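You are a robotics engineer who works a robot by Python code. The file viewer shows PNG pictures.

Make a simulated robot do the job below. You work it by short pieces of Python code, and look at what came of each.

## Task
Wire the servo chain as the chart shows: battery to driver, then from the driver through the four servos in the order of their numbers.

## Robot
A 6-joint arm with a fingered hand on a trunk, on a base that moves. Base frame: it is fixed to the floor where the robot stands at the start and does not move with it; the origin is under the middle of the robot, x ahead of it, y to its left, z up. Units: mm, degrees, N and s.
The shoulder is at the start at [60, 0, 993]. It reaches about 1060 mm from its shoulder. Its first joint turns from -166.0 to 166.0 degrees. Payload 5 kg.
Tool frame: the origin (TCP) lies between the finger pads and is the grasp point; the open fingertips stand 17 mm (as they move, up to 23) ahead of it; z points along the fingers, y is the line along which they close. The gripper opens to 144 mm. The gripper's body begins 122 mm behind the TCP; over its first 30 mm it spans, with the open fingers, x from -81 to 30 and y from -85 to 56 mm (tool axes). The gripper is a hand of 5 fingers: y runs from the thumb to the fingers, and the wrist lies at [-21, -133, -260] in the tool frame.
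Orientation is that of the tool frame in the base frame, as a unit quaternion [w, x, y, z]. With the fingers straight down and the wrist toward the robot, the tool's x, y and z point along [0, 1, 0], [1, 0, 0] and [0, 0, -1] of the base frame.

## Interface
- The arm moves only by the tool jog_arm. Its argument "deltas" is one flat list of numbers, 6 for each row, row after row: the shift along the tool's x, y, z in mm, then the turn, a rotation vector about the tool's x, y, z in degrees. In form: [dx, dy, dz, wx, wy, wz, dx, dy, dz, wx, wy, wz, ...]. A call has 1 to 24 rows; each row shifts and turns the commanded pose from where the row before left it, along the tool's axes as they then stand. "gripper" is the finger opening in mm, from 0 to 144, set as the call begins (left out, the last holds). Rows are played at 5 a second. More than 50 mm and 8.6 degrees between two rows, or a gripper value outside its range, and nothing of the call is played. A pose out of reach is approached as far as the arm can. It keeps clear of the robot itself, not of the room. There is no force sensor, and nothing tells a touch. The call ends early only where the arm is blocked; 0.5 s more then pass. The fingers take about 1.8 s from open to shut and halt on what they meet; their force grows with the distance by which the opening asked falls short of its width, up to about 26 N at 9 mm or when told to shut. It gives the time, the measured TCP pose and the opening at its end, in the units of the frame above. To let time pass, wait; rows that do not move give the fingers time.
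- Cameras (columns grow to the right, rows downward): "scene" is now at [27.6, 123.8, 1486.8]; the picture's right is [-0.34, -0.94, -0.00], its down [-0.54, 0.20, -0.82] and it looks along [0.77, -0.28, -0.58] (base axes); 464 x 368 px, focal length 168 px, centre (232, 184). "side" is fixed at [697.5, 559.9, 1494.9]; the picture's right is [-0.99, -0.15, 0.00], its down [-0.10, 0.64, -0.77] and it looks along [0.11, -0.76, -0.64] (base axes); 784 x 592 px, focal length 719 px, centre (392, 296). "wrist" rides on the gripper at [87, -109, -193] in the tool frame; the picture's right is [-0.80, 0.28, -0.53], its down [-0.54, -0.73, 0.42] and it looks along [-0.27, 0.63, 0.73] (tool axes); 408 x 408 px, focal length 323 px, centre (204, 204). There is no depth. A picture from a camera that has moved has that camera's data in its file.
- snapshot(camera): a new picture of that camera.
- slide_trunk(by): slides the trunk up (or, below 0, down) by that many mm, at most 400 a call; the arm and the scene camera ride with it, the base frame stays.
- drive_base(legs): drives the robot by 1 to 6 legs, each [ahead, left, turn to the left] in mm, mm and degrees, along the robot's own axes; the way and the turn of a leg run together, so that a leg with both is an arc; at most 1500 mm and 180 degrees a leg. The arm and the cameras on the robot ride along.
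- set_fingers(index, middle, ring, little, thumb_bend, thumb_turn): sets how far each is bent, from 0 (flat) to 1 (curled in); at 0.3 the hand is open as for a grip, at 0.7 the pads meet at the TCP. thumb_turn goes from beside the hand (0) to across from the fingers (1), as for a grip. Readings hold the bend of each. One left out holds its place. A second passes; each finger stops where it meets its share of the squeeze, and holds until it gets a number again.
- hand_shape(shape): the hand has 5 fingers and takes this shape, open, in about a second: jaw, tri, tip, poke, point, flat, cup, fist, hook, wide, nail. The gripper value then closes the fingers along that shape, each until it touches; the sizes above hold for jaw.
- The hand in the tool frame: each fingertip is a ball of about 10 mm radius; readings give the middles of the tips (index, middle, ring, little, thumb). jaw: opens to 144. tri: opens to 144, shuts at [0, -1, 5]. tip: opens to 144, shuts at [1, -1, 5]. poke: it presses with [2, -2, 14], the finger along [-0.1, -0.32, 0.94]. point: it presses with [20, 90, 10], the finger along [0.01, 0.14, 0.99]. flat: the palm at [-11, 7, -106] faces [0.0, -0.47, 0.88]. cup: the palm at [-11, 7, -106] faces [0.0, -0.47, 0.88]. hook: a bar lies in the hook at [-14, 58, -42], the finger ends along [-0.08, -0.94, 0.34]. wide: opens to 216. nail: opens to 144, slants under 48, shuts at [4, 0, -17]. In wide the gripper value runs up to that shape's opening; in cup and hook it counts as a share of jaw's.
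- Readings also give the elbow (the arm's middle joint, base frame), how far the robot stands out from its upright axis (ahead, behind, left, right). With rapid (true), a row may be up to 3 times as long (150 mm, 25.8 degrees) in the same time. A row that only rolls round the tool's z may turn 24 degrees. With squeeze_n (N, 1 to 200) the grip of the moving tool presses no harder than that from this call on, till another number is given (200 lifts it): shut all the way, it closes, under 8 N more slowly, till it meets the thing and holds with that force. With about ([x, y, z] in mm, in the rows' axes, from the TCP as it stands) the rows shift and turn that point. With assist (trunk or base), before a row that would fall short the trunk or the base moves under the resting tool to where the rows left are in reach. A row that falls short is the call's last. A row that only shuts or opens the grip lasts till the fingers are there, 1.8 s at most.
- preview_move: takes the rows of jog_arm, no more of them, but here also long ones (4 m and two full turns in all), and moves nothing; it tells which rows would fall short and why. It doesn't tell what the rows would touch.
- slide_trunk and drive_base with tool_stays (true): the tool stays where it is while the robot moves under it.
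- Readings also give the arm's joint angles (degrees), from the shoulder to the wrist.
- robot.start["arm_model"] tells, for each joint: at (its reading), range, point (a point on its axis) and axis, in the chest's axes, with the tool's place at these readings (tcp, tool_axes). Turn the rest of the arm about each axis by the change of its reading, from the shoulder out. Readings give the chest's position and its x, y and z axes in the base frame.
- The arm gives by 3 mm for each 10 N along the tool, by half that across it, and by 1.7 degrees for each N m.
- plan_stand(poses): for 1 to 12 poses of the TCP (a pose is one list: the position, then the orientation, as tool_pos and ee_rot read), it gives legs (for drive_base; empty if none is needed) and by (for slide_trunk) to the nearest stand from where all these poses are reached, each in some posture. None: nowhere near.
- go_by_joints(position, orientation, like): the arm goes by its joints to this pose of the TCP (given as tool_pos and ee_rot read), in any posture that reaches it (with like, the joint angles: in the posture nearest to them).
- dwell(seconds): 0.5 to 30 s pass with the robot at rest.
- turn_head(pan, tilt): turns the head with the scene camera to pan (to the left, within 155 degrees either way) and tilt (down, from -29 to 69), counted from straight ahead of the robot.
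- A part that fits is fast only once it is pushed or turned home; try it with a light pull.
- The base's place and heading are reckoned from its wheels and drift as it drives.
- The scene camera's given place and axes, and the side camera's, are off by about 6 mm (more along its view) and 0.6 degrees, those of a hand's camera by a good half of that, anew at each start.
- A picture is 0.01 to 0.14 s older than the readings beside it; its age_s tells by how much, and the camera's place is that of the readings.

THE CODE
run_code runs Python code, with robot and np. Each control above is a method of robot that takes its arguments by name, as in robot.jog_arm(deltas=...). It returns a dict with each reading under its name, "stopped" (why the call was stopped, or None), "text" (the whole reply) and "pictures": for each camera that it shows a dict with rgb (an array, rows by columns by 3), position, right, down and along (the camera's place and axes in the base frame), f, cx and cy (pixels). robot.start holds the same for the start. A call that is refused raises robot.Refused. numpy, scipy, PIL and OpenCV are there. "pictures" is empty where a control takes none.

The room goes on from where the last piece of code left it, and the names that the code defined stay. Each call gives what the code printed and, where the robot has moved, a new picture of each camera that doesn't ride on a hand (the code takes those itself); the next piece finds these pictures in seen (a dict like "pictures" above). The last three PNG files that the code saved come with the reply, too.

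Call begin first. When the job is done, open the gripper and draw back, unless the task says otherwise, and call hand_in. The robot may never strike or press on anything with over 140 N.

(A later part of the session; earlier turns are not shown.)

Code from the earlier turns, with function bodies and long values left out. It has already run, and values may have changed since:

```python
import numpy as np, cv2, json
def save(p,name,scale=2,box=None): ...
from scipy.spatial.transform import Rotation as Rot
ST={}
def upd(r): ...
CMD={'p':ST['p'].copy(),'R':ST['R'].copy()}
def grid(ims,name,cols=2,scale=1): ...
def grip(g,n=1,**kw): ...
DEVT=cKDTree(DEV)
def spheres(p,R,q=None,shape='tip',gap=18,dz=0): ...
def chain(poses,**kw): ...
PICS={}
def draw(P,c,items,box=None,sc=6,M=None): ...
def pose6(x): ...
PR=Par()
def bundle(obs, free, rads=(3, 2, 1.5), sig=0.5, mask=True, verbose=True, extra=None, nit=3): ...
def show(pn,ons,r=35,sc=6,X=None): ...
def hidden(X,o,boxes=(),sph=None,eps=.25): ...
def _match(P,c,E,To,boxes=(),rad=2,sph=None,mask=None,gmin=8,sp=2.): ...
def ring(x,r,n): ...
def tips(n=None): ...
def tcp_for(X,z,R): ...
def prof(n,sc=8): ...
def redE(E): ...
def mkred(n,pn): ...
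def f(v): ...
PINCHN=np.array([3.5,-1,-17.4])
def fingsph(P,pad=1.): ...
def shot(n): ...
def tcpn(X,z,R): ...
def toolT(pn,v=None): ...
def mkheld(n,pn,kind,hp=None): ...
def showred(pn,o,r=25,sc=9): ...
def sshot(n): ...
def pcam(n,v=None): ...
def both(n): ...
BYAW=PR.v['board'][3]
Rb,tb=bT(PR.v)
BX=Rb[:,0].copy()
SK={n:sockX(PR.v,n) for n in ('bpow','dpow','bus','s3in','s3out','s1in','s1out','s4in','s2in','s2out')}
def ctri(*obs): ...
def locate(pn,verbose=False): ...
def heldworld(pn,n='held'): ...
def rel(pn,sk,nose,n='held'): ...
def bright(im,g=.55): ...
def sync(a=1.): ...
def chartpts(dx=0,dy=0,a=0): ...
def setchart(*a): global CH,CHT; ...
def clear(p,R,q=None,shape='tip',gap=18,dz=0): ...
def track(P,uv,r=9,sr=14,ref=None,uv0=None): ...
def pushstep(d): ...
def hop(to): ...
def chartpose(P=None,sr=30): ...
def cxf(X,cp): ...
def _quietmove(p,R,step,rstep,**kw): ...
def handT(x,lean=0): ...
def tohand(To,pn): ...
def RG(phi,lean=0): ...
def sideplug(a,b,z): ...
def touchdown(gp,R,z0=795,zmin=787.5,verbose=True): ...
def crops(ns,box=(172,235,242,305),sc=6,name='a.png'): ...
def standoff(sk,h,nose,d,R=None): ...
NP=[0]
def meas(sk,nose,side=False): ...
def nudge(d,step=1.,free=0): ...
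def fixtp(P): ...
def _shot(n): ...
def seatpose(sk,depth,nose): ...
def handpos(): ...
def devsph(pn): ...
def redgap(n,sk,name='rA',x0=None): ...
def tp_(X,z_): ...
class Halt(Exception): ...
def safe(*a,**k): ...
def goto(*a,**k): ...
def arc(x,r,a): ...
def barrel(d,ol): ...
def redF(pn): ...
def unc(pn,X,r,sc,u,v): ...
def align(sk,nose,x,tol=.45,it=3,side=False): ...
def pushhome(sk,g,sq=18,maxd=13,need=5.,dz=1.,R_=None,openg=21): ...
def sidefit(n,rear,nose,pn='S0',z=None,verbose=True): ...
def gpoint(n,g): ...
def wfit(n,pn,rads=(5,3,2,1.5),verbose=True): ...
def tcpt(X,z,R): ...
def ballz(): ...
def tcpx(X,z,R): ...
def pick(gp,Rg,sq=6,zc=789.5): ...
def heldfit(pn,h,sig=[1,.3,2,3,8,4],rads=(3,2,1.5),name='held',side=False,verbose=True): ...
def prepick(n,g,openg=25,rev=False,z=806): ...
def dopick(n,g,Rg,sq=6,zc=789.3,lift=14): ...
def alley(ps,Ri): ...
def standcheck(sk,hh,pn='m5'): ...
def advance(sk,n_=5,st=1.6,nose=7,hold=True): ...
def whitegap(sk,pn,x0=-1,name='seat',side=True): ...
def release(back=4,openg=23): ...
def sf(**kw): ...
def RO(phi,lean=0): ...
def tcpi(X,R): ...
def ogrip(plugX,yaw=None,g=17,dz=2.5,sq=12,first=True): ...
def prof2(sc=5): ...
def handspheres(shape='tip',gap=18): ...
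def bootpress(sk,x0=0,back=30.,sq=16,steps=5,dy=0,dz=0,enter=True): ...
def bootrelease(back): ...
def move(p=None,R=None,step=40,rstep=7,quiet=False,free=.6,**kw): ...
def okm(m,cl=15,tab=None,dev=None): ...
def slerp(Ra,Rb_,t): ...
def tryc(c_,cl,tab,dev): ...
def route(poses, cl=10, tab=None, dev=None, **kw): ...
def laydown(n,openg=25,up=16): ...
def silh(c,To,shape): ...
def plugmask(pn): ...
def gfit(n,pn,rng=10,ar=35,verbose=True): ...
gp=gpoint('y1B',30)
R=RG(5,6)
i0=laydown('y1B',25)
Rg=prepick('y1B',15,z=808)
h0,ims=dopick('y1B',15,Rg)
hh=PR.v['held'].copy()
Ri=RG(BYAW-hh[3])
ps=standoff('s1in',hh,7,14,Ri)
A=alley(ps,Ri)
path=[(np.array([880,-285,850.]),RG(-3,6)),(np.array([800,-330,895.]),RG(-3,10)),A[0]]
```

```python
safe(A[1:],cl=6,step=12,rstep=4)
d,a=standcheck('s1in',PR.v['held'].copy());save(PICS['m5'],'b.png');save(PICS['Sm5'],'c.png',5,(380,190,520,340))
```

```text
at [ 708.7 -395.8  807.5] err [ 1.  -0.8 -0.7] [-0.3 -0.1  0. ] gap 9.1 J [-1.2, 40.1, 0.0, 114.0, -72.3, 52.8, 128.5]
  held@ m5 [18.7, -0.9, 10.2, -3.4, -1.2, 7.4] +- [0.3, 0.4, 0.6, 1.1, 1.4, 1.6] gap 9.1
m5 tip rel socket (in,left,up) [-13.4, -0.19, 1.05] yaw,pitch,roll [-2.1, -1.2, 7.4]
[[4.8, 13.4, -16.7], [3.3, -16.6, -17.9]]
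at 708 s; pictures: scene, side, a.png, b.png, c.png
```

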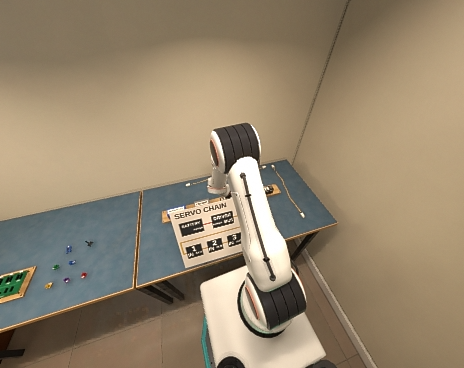

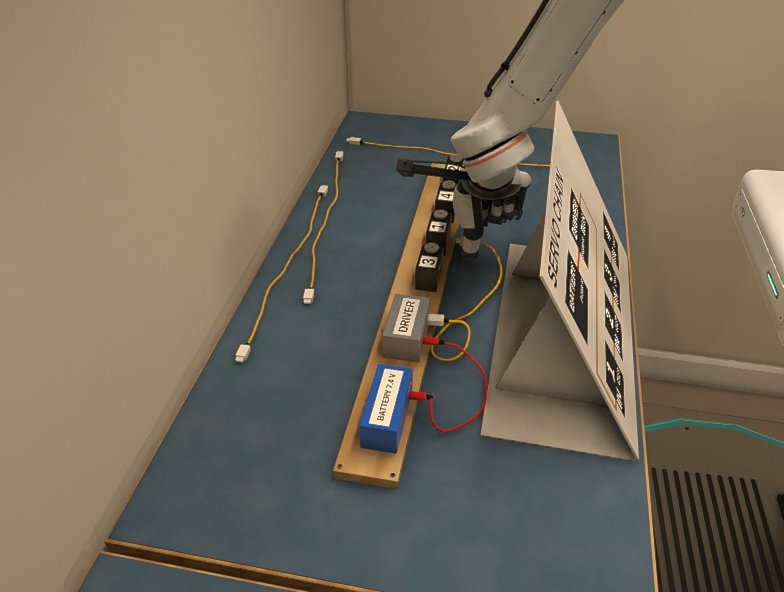

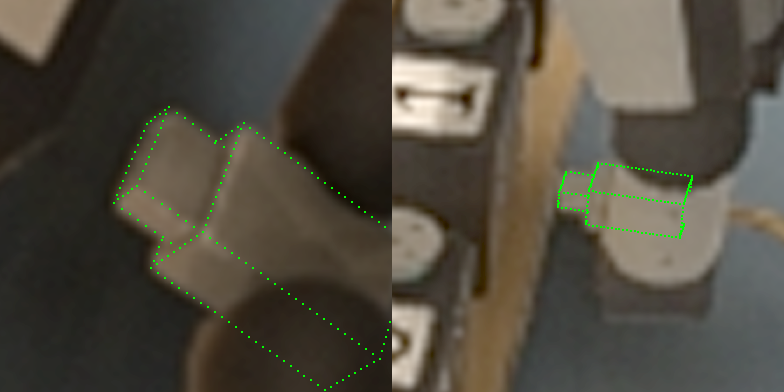

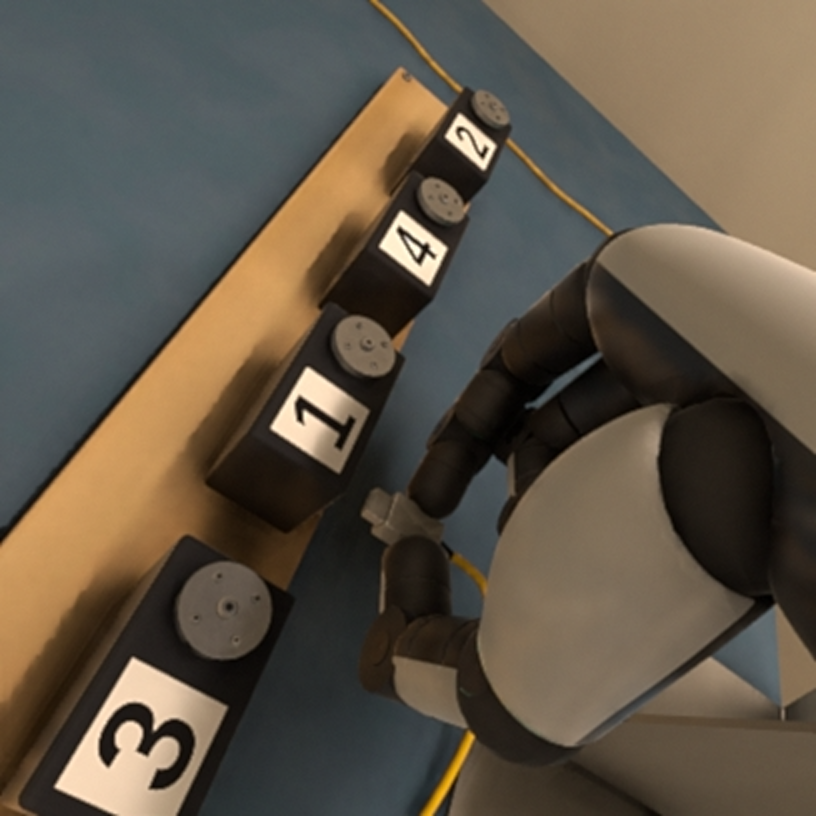

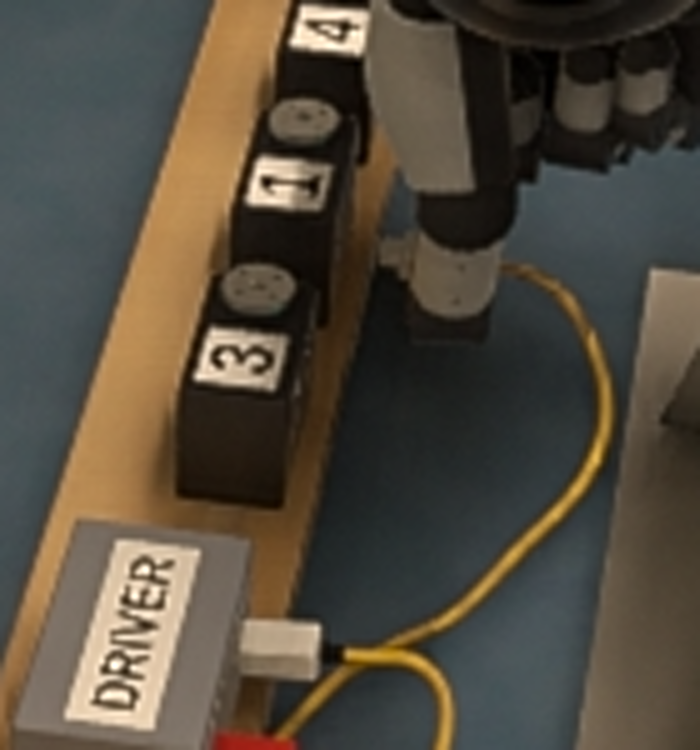

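```python
def square(sk,pn,x,want=(0,0,0),g=(1,1,1),cl=4):
    R,t=heldworld(pn);tip=t+R[:,0]*7;a=Rot.from_matrix(Rb.T@R).as_euler('ZYX',degrees=True)
    a2=a+np.array(g)*(np.array(want)-a);dR=Rb@Rot.from_euler('ZYX',a2,degrees=True).as_matrix()@R.T
    Rt,tt=toolT(pn);p=SK[sk]+BX*x+dR@(tt-tip)+(CMD['p']-tt)
    Rn=dR@CMD['R'];c=clear(p,Rn,None,'nail',ST['r']['finger_gap']);print('  square',c)
    if c['chart']<cl: raise Halt('chart')
    move(p,Rn,step=3,rstep=1.5,quiet=True,free=0)
def recheck(sk,pn='m6',sig=[1,.6,1,3,4,4]):
    both(pn);locate(pn);devsph(pn);i0=heldfit(pn,PR.v['held'].copy(),sig=sig);d,a=rel(pn,sk,7);return i0
square('s1in','m5',-11,g=(.8,.5,.85))
i0=recheck('s1in')
n,d=align('s1in',7,-6,tol=.6);i1=recheck('s1in','m7')
grid([i0,i1],'a.png',2)
```

```text
square {'chart': 16, 'dev': 18, 'table': 31, 'wall': 218, 'rwall': 431}
  held@ m6 [18.8, -0.9, 10.1, -2.3, -1.2, 8.8] +- [0.3, 0.4, 0.7, 1.0, 1.2, 1.8] gap 9.1
m6 tip rel socket (in,left,up) [-11.02, 1.47, 0.78] yaw,pitch,roll [0.5, -0.5, 2.7]
k75 tip rel socket (in,left,up) [-11.02, 1.47, 0.78] yaw,pitch,roll [0.5, -0.5, 2.7]
k76 tip rel socket (in,left,up) [-6.4, -0.73, -0.58] yaw,pitch,roll [0.5, -0.5, 2.7]
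k77 tip rel socket (in,left,up) [-5.69, 0.2, -0.08] yaw,pitch,roll [0.5, -0.4, 2.7]
  held@ m7 [18.8, -0.8, 10.1, -2.2, -1.0, 9.5] +- [0.3, 0.4, 0.7, 1.1, 1.2, 1.7] gap 9.1
m7 tip rel socket (in,left,up) [-5.65, 0.32, -0.12] yaw,pitch,roll [0.6, -0.3, 3.4]
at 711 s; pictures: scene, side, a.png
```

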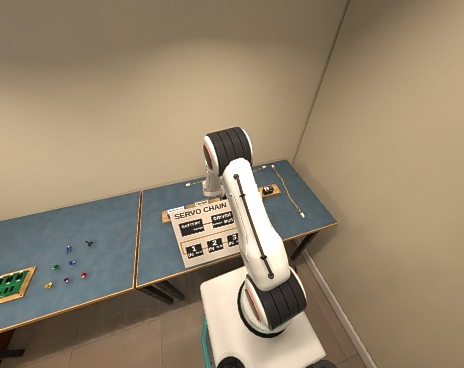

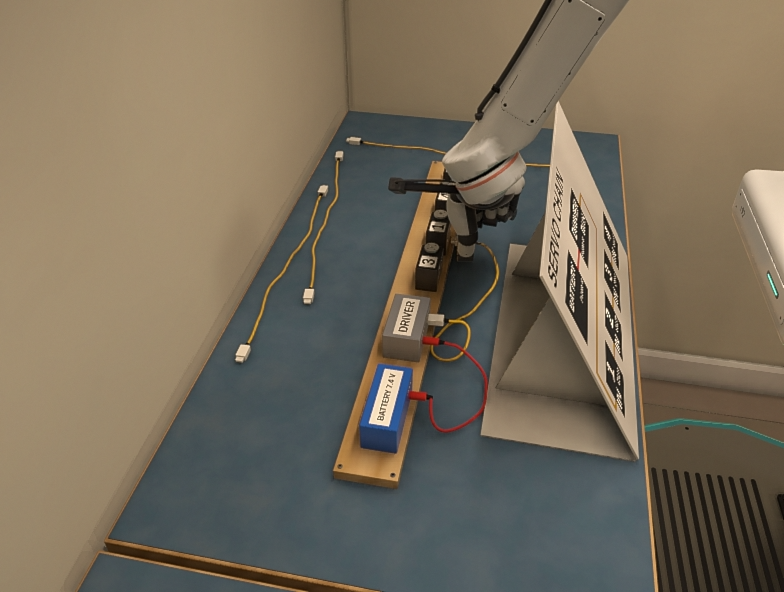

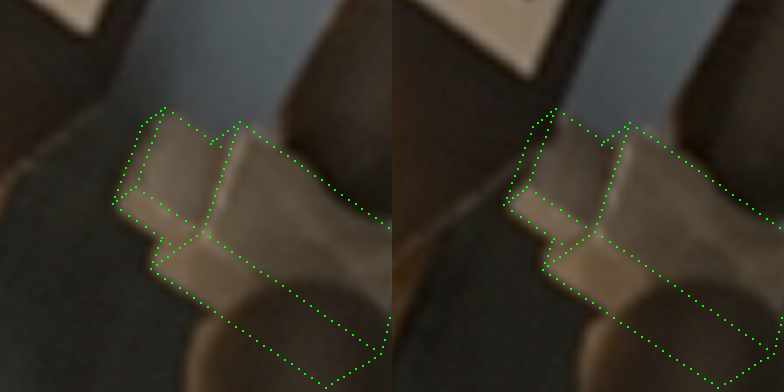

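```python
square('s1in','m7',-5,g=(0,0,.7))
n,d=align('s1in',7,-2.5)
ns=advance('s1in',5)
crops(ns[-4:])
```

```text
square {'chart': 22, 'dev': 12, 'table': 28, 'wall': 212, 'rwall': 432}
k78 tip rel socket (in,left,up) [-5.04, -0.61, 0.23] yaw,pitch,roll [0.6, -0.0, 1.0]
k79 tip rel socket (in,left,up) [-2.8, 0.15, 0.17] yaw,pitch,roll [0.6, -0.0, 1.0]
 tip [-1.4, 0.1, -0.6] lag [-1.  -0.   0.2] shift in hand [0.0, 0.0, -0.0, 0.3, 0.0, -0.7] 9.1
 tip [-0.4, 0.3, -0.5] lag [-0.4 -1.5  0.2] shift in hand [-0.0, -0.0, -0.0, -0.7, -0.1, -1.8] 9.1
 tip [1.2, 0.6, -1.0] lag [-0.8 -0.3 -1.7] shift in hand [-0.5, -0.1, 0.0, 0.8, -0.5, -1.8] 9.1
 tip [2.1, 0.8, -0.7] lag [-3.5 -0.7 -0.4] shift in hand [-0.7, -0.0, 0.1, 0.4, 0.7, -2.1] 9.1
 tip [2.9, 0.4, -0.3] lag [-2.4  0.5  0.6] shift in hand [-1.4, 0.1, -0.2, 1.4, 1.0, -2.2] 9.1
at 715 s; pictures: scene, side, a.png
```

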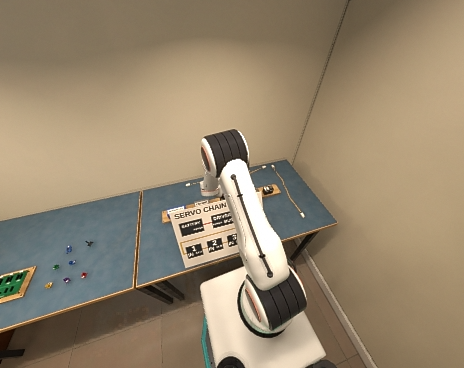

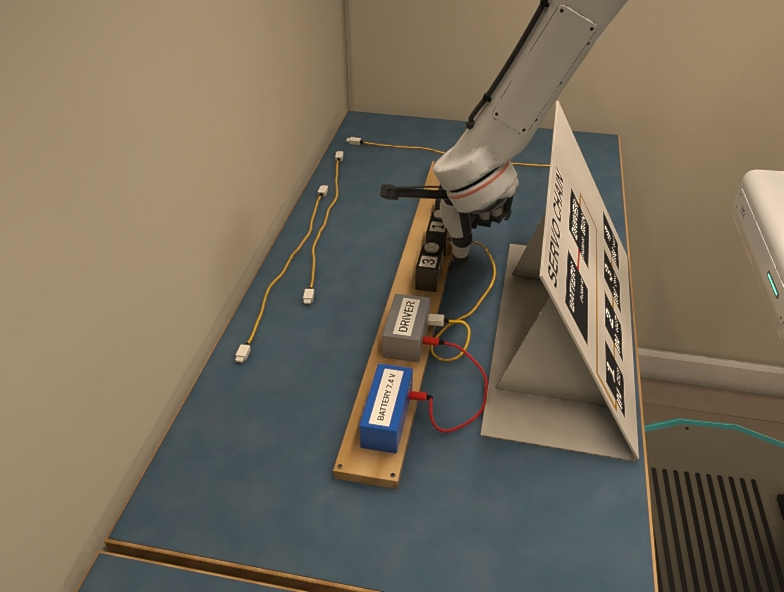

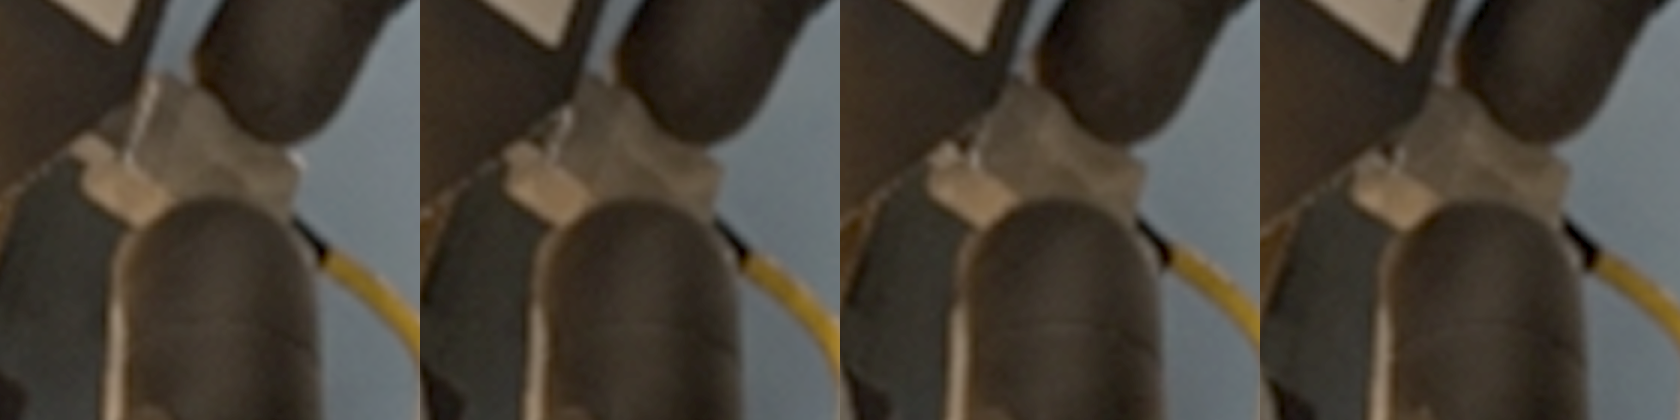

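```python
grip(0,n=2,squeeze_n=14)
both('m8');locate('m8');devsph('m8')
def trueplug(sk,pn,sig=[3,.6,1,3,5,3]):
    PR.add('h2',PR.v['held'],sig);o=mkheld('h2',pn,'white');bundle([o],['h2'],rads=(2.5,1.5),verbose=False)
    print('   in hand',np.round(PR.v['h2'],1).tolist(),'lag',np.round(Rb.T@(ST['p']-CMD['p']),1).tolist(),'gap',PICS[pn]['gap']);d,a=rel(pn,sk,7,'h2');return d,a,o
d,a,o=trueplug('s1in','m8');i0=bright(show('m8',[o[1]],28,9),.6)
ns=advance('s1in',2,1.5)
grid([i0,bright(show(ns[-1],['h2@'+ns[-1]],28,9),.6)],'a.png',2)
```

```text
in hand [17.9, -0.8, 10.3, -2.6, 1.6, 6.5] lag [-2.7, 0.6, 0.5] gap 8.8
m8 tip rel socket (in,left,up) [2.01, 0.7, -0.35] yaw,pitch,roll [-0.3, 2.6, -2.0]
 tip [3.4, 0.6, -0.6] lag [-4.3  0.8 -0.2] shift in hand [-1.5, -0.0, 0.1, 1.0, 1.7, -1.5] 8.8
 tip [3.7, 0.4, -0.7] lag [-5.7  0.8 -0.1] shift in hand [-1.7, 0.0, 0.0, 0.4, 1.3, -1.8] 8.8
at 717 s; pictures: scene, side, a.png
```

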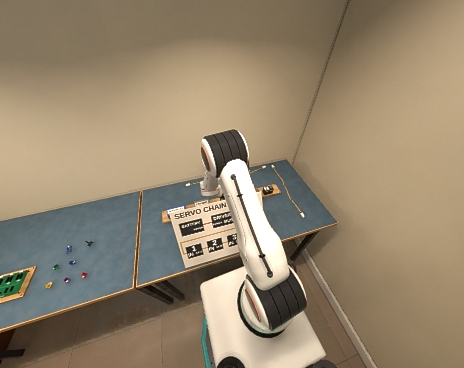

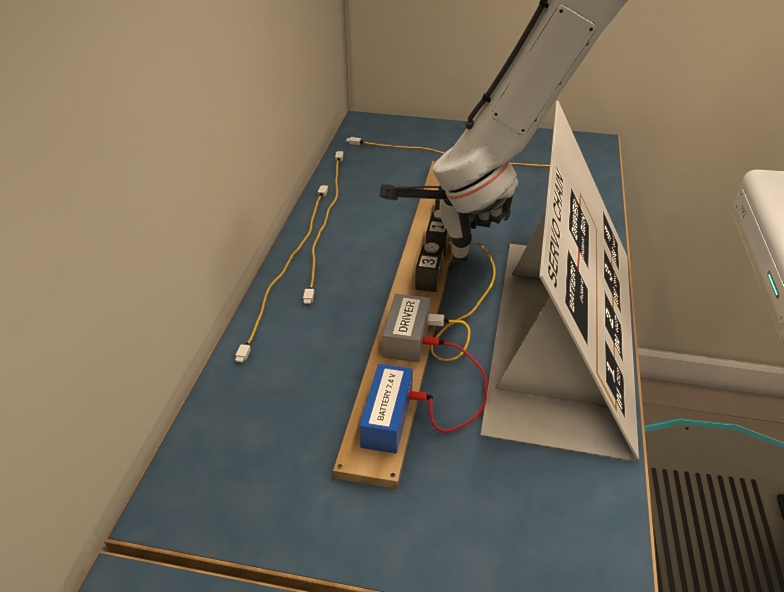

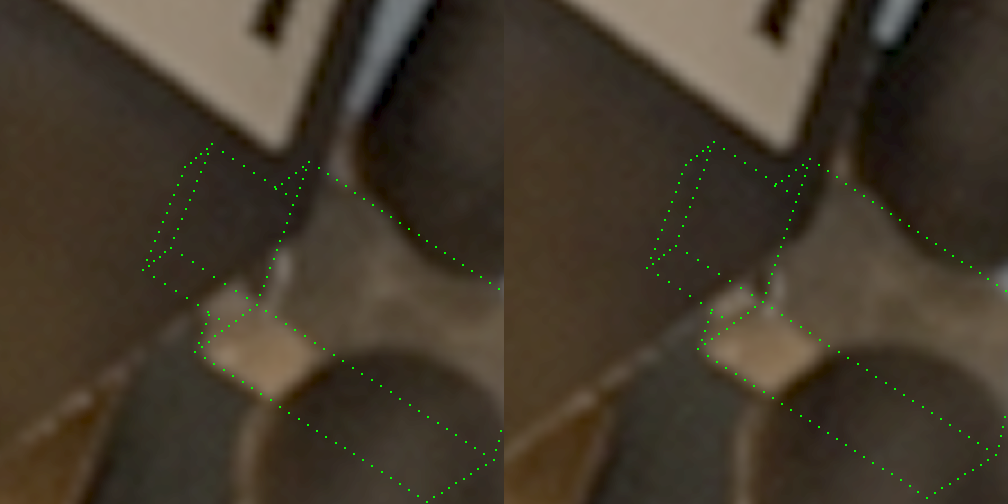

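```python
both('m8');locate('m8')
S=spheres(ST['p'],ST['R'],None,'nail',9);d,i=DEVT.query(S[:,:3]);d-=S[:,3];k=np.argsort(d)[:4]
print([(handspheres('nail',9)[j].tolist(),round(d[j]),np.round(DEVT.data[i[j]]).tolist()) for j in k])
nudge([-3.5,0,0],1);both('m9');locate('m9');devsph('m9');trueplug('s1in','m9')
grid([bright(draw(PICS['m8'],pcam('m8'),[],(100,170,300,400),4),.6),bright(draw(PICS['Sm8'],pcam('Sm8'),[],(410,190,500,290),9),.6)],'a.png',2)
```

```text
[([4.0, 36.5, -28.0, 12.0], 5, [745.0, -432.0, 840.0]), ([4.0, 14.5, -17.0, 10.0], 8, [746.0, -414.0, 823.0]), ([3.0, -46.5, -22.0, 13.0], 8, [749.0, -348.0, 823.0]), ([2.0, -58.0, -45.0, 14.0], 8, [750.0, -336.0, 840.0])]
   in hand [17.4, -0.7, 10.0, -2.0, -0.2, 6.8] lag [-2.8, -0.4, -0.1] gap 8.8
m9 tip rel socket (in,left,up) [1.78, 0.45, -0.49] yaw,pitch,roll [0.6, 0.9, -1.7]
at 718 s; pictures: scene, side, a.png
```

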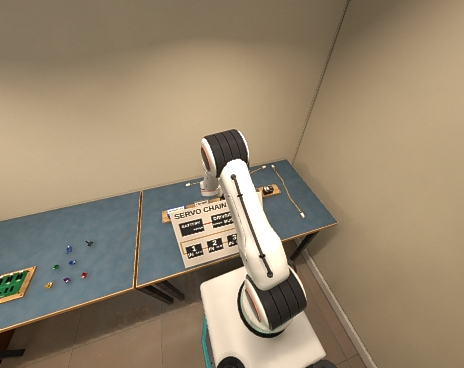

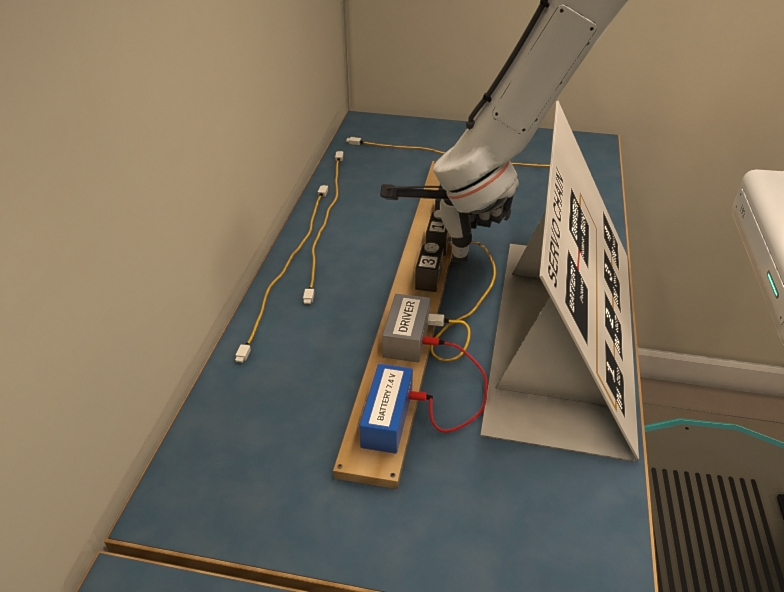

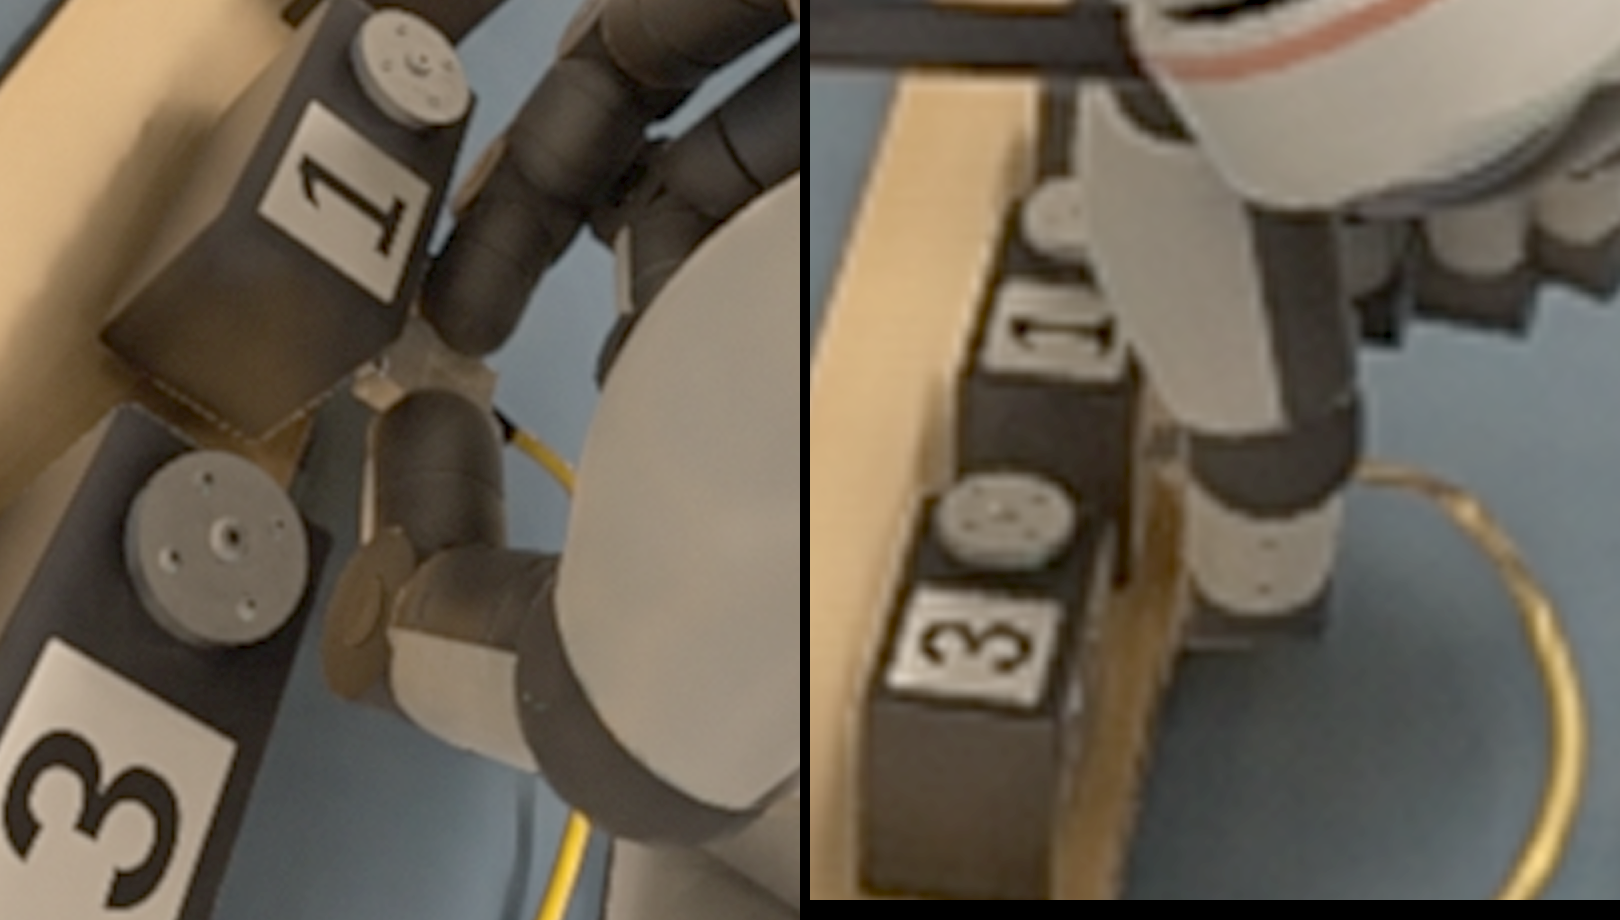

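```python
ims=[]
for dv in ([0,0,1.8],[0,0,-3.6],[0,0,1.8],[0,1.6,0],[0,-3.2,0],[0,1.4,0]):
    nudge(dv,1);NP[0]+=1;n='k%d'%NP[0];shot(n);locate(n);devsph(n);print(dv,'hand',np.round(Rb.T@(heldworld(n)[1]+heldworld(n)[0][:,0]*7-SK['s1in']),2));d,a,o=trueplug('s1in',n);ims.append(bright(show(n,[o[1]],28,7),.6))
grid(ims,'a.png',3)
```

```text
[0, 0, 1.8] hand [3.1 0.5 0.4]
   in hand [17.6, -0.5, 9.8, -1.4, 0.6, 7.5] lag [-2.8, 0.3, -0.8] gap 8.5
k87 tip rel socket (in,left,up) [1.78, 0.7, -0.16] yaw,pitch,roll [1.0, 1.8, -1.0]
[0, 0, -3.6] hand [ 3.   0.4 -1.6]
   in hand [17.8, -0.9, 10.3, -1.6, -0.2, 8.6] lag [-2.3, -0.4, 0.5] gap 8.5
k88 tip rel socket (in,left,up) [1.97, 0.3, -1.37] yaw,pitch,roll [1.0, 0.9, 0.1]
[0, 0, 1.8] hand [ 3.   0.3 -1.2]
   in hand [17.9, -0.8, 10.2, -1.8, -0.1, 8.8] lag [-2.3, -0.4, -0.8] gap 8.4
k89 tip rel socket (in,left,up) [2.1, 0.28, -1.12] yaw,pitch,roll [0.8, 0.9, 0.3]
[0, 1.6, 0] hand [ 3.   0.8 -0.7]
   in hand [17.9, -0.9, 10.3, -2.2, -0.8, 7.7] lag [-1.9, -0.9, 1.0] gap 8.4
k90 tip rel socket (in,left,up) [2.07, 0.68, -0.54] yaw,pitch,roll [0.5, 0.2, -0.8]
[0, -3.2, 0] hand [ 3.   0.3 -0.5]
   in hand [17.8, -0.6, 9.9, -1.7, 0.1, 8.7] lag [-3.3, 1.2, 1.1] gap 8.5
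k91 tip rel socket (in,left,up) [1.95, 0.37, -0.84] yaw,pitch,roll [0.9, 1.1, 0.3]
[0, 1.4, 0] hand [ 3.   0.3 -0.5]
   in hand [17.8, -0.7, 9.9, -2.2, 0.0, 8.2] lag [-3.3, -0.0, 1.1] gap 8.5
k92 tip rel socket (in,left,up) [1.94, 0.34, -0.72] yaw,pitch,roll [0.5, 1.0, -0.3]
at 722 s; pictures: scene, side, a.png
```

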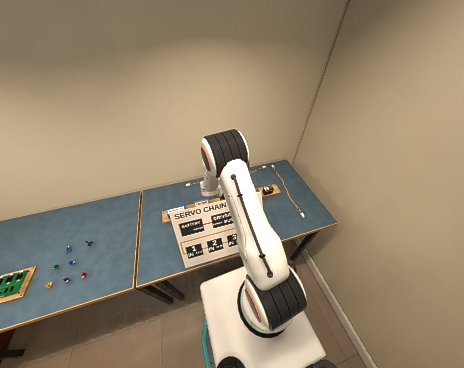

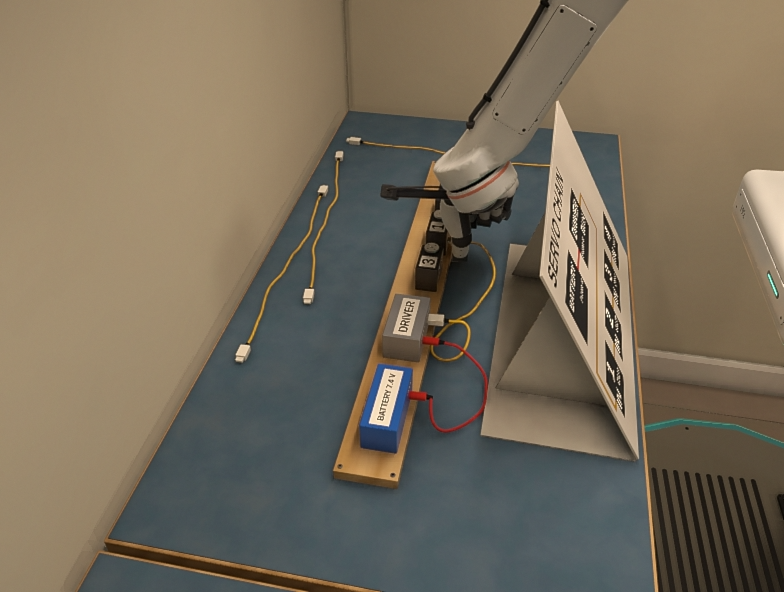

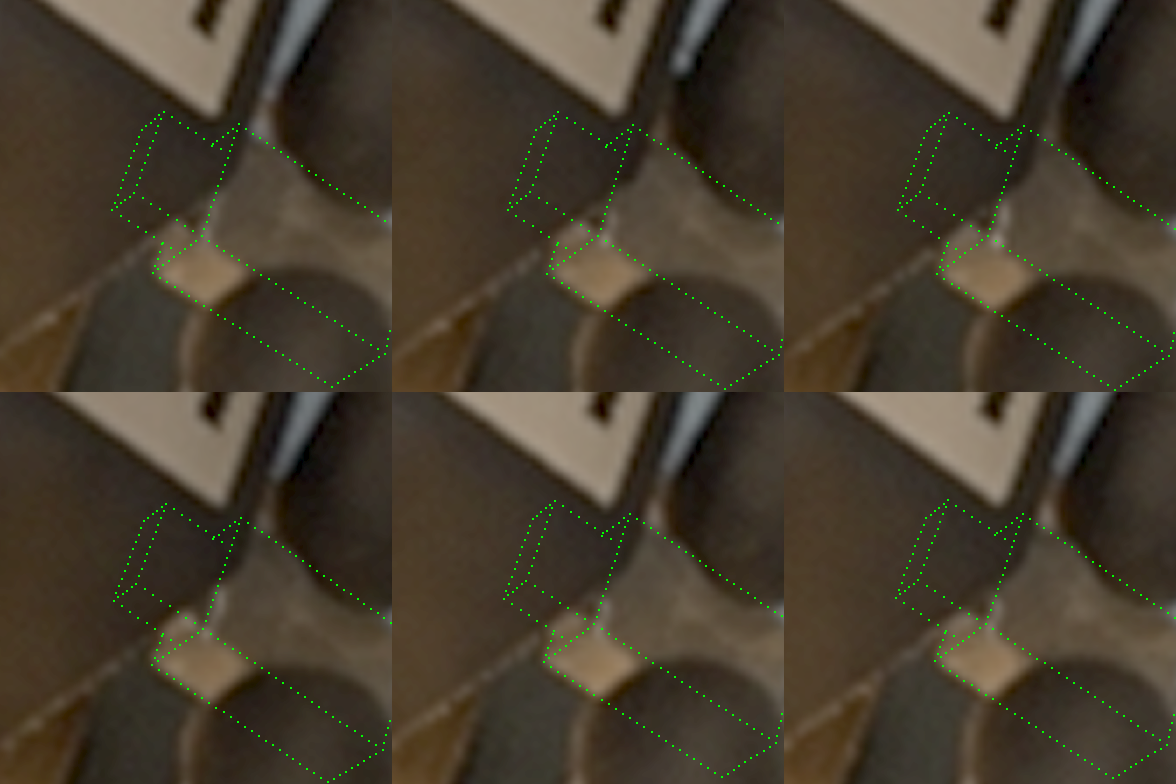

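```python
hsave=PR.v['held'].copy()
for k in range(1,75):
    n='k%d'%k
    if n not in PICS or PICS[n].get('shape')!='nail': continue
    Rt,t=toolT(n);d=Rb.T@(t+Rt@PINCHN-SK['bus'])
    if abs(d[1])>8: continue
    try:
        PR.add('h3',[17,-1,10,0,0,0],[3,.6,1,3,5,4]);o=mkheld('h3',n,'white');devsph(n);bundle([o],['h3'],rads=(3,2,1.5),verbose=False)
        R,tt=heldworld(n,'h3');tp=Rb.T@(tt+R[:,0]*7-SK['bus'])
        print(n,'ball',np.round(d,1),'gap',PICS[n]['gap'],'hand',np.round(PR.v['h3'],1),'tip',np.round(tp,1))
    except Exception as e: print(n,e)
```

```text
k40 ball [-35.7   2.9   6.9] gap 9.6 hand [17.6 -0.8  9.6 -0.4  2.6  2.5] tip [-14.5   1.4  -1.2]
k41 ball [-27.3   1.5   8.3] gap 9.6 hand [17.7 -0.9  9.8 -0.9  1.9  2. ] tip [-6.1 -0.1  0.5]
k42 ball [-27.3   1.5   8.3] gap 9.6 hand [17.7 -0.9  9.8 -0.9  1.8  2.4] tip [-6.1 -0.1  0.6]
k43 ball [-22.9   2.    9. ] gap 9.6 hand [16.8 -0.9  9.8  0.3 -1.6  0.7] tip [-2.6  0.5  1.6]
k44 ball [-23.4   2.    7.6] gap 9.6 hand [16.9 -0.9  9.8  0.8 -2.5  0.1] tip [-2.9  0.5  0.4]
k45 ball [-24.3   1.4   7.4] gap 9.6 hand [16.9 -0.9  9.8  0.4 -1.7  0.7] tip [-3.8 -0.1  0.1]
k46 ball [-22.1   1.8   7.8] gap 9.6 hand [16.8 -0.9  9.8  0.5 -1.8  0.6] tip [-1.7  0.3  0.4]
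k47 ball [-21.7   1.3   8.1] gap 9.6 hand [16.8 -0.9  9.7  0.6 -1.4 -0.8] tip [-1.4 -0.2  0.6]
k48 ball [-20.1   0.9   8.2] gap 9.6 hand [16.5 -0.7  9.5  1.7  0.5  0.5] tip [ 0.  -0.2  0.2]
k49 ball [-18.6   1.4   8.4] gap 9.6 hand [17.  -0.9  9.8  0.6  0.5 -1.3] tip [ 1.9 -0.   0.9]
k50 ball [-17.8   1.4   8. ] gap 9.6 hand [16.  -0.9  9.8  1.1  0.5 -0.3] tip [1.7 0.  0.4]
k51 ball [-16.8   1.4   8.4] gap 9.0 hand [15.2 -0.9  9.9  0.3 -0.6  0.7] tip [ 2.  -0.2  1. ]
k52 ball [-15.9   1.1   8.3] gap 9.0 hand [16.1 -1.  10.1  0.2  0.2  0.6] tip [ 3.8 -0.6  1.1]
k53 ball [-14.9   1.1   8.6] gap 9.0 hand [16.  -1.1 10.2 -0.2  1.4 -0.7] tip [ 4.7 -0.6  1.3]
k54 ball [-14.3   1.2   8.3] gap 8.9 hand [15.8 -1.1 10.2 -0.   1.5 -0.5] tip [ 5.  -0.4  1. ]
k55 ball [-12.3   1.    8.7] gap 9.1 hand [15.4 -1.  10.1 -0.5  0.6 -0.4] tip [ 6.6 -0.6  1.4]
k56 ball [-11.3   1.3   8.3] gap 9.2 hand [15.4 -1.1 10.2  0.1  1.6 -0.4] tip [ 7.7 -0.3  1. ]
at 722 s; pictures: none, as the robot has not moved
```

```python
PR.v['held'][:]=hsave
grip(0,n=2,squeeze_n=18)
def pushon(sk,steps=6,st=1.2,maxlag=9,dv=(0,0),goal=6.9):
    ims=[]
    for i in range(steps):
        nudge([st,dv[0] if i==0 else 0,dv[1] if i==0 else 0],1);NP[0]+=1;n='k%d'%NP[0];shot(n);locate(n);devsph(n)
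        R,t=heldworld(n);print('hand',np.round(Rb.T@(t+R[:,0]*7-SK[sk]),1),end='');d,a,o=trueplug(sk,n);ims.append(bright(show(n,[o[1]],28,7),.6))
        lag=-(Rb.T@(ST['p']-CMD['p']))[0]
        if lag>maxlag or (d[0]>goal and lag>4): break
    return ims
ims=pushon('s1in',6,dv=(0,.5));grid(ims,'a.png',3)
```

```text
hand [ 3.2  0.5 -0.4]   in hand [17.5, -0.7, 10.0, -2.6, -0.8, 7.6] lag [-4.1, 0.0, 0.7] gap 8.1
k93 tip rel socket (in,left,up) [1.82, 0.46, -0.45] yaw,pitch,roll [0.1, 0.2, -0.9]
hand [ 3.8  0.4 -0.5]   in hand [17.1, -0.7, 10.0, -2.6, -0.6, 9.1] lag [-4.7, -0.5, 0.2] gap 8.0
k94 tip rel socket (in,left,up) [2.01, 0.36, -0.54] yaw,pitch,roll [0.0, 0.4, 0.6]
hand [ 3.9  0.4 -0.4]   in hand [17.0, -0.7, 10.0, -2.2, -0.4, 9.4] lag [-5.7, -0.5, 0.3] gap 8.1
k95 tip rel socket (in,left,up) [2.01, 0.37, -0.54] yaw,pitch,roll [0.3, 0.7, 0.9]
hand [ 4.2  0.3 -0.4]   in hand [19.8, -0.7, 9.9, -1.8, -1.0, 6.9] lag [-6.5, -0.1, -0.4] gap 8.1
k96 tip rel socket (in,left,up) [5.15, 0.38, -0.62] yaw,pitch,roll [0.8, 0.2, -1.6]
hand [ 4.8  0.4 -0.3]   in hand [19.6, -0.8, 10.0, -1.9, -1.1, 7.7] lag [-7.2, -0.1, -0.4] gap 8.1
k97 tip rel socket (in,left,up) [5.57, 0.43, -0.39] yaw,pitch,roll [0.6, -0.0, -0.8]
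hand [ 5.   0.3 -0.3]   in hand [19.8, -0.8, 9.9, -1.9, -1.1, 7.5] lag [-7.0, -0.0, 0.5] gap 8.1
k98 tip rel socket (in,left,up) [5.99, 0.41, -0.43] yaw,pitch,roll [0.6, -0.1, -1.0]
at 726 s; pictures: scene, side, a.png
```

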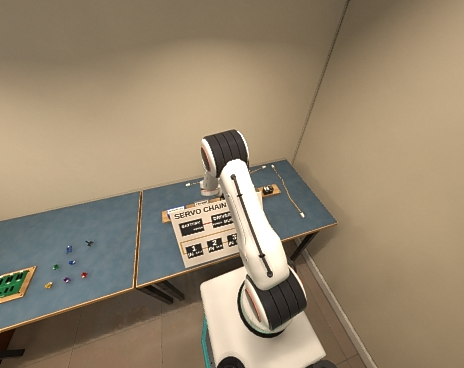

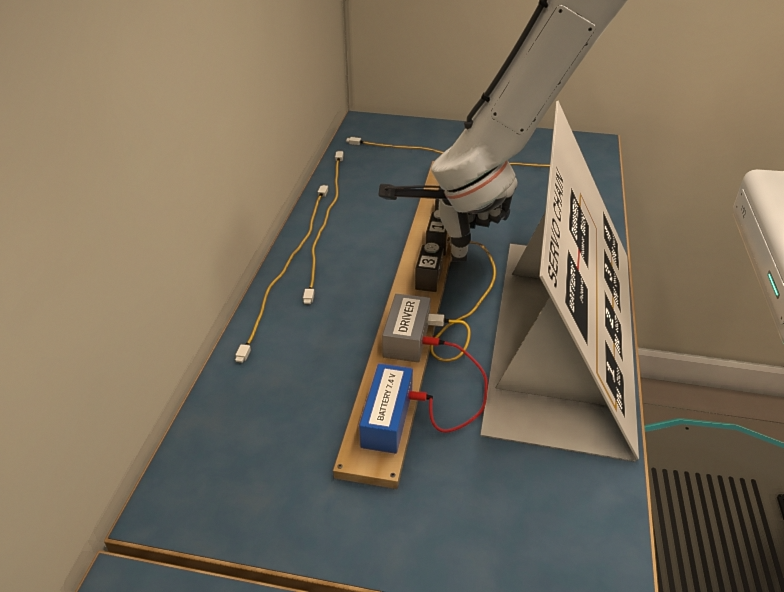

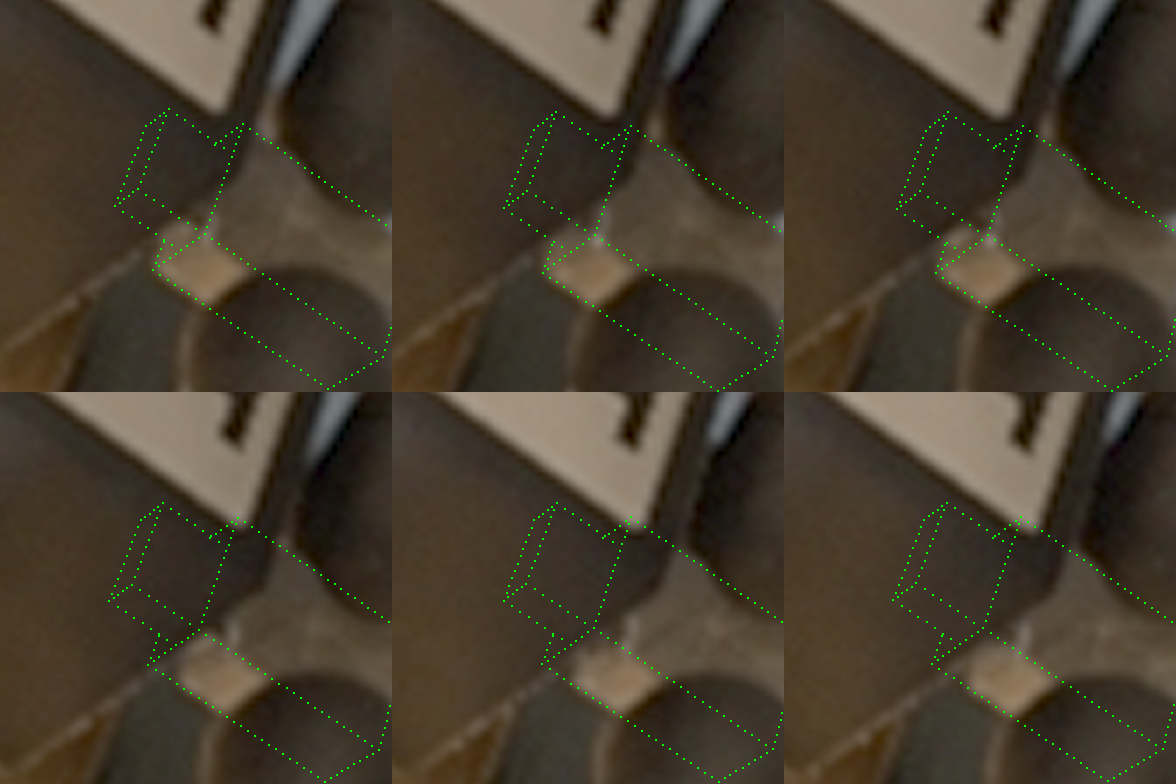

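```python
nudge([-8,0,0],1.5);grip(0,n=1,squeeze_n=12);nudge([-12,0,0],2)
both('m6');locate('m6');devsph('m6');i0=heldfit('m6',[17,-.8,10,-2,0,8],sig=[2,.6,1,3,4,4],rads=(4,3,2,1.5));rel('m6','s1in',7);print(tips().tolist())
print({k:np.round(v,2).tolist() for k,v in PR.v.items() if not k.startswith('dp_') and len(k)<7 and k[0] not in 'yh'})
grid([i0,bright(draw(PICS['Sm6'],pcam('Sm6'),[],(415,200,485,290),10),.6)],'a.png',2)
```

```text
held@ m6 [18.3, -1.2, 10.4, -6.5, -1.4, 6.4] +- [0.3, 0.4, 0.7, 0.9, 1.1, 2.0] gap 7.9
m6 tip rel socket (in,left,up) [-9.04, 0.97, 0.58] yaw,pitch,roll [-3.6, -1.0, -2.2]
[[4.6, 13.0, -16.2], [4.8, -16.5, -17.4]]
{'plugd': [22.0, 14.2, 8.8, 7.0, 10.4, 4.0], 'board': [735.38, -601.32, 839.58, -3.3, 0.08, -0.07], 'sy': [284.8, 189.79, 94.84], 'slab': [17.0, 12.0, 12.36, 13.32], 'sbody': [33.0, 29.0, 41.0], 'drv': [425.77, -0.11, 25.98, 12.18, 38.19], 'bat': [576.01, -0.21, 23.07, 12.34, 45.95], 'dbody': [48.0, 45.0, 0.0], 'bbody': [44.0, 58.0, 0.0], 'sock': [-0.54, -22.06, -0.92, 15.04, 5.96, 3.13], 'dsock': [401.79, 445.83, 548.97, 5.33, 2.43, 2.89, 3.59], 'redd': [22.0, 10.8, 8.0, 5.3], 'rA': [760.97, -156.17, 816.9, -0.68, -2.09, 0.0], 'brd': [-11.0, 68.0, -56.0, 693.0, -41.0, -59.0], 'rB': [767.19, -53.34, 816.8, -0.44, -1.38, -0.0], 'seat': [757.82, -200.18, 817.02, -0.0, 1.51, -0.82]}
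at 730 s; pictures: scene, side, a.png
```

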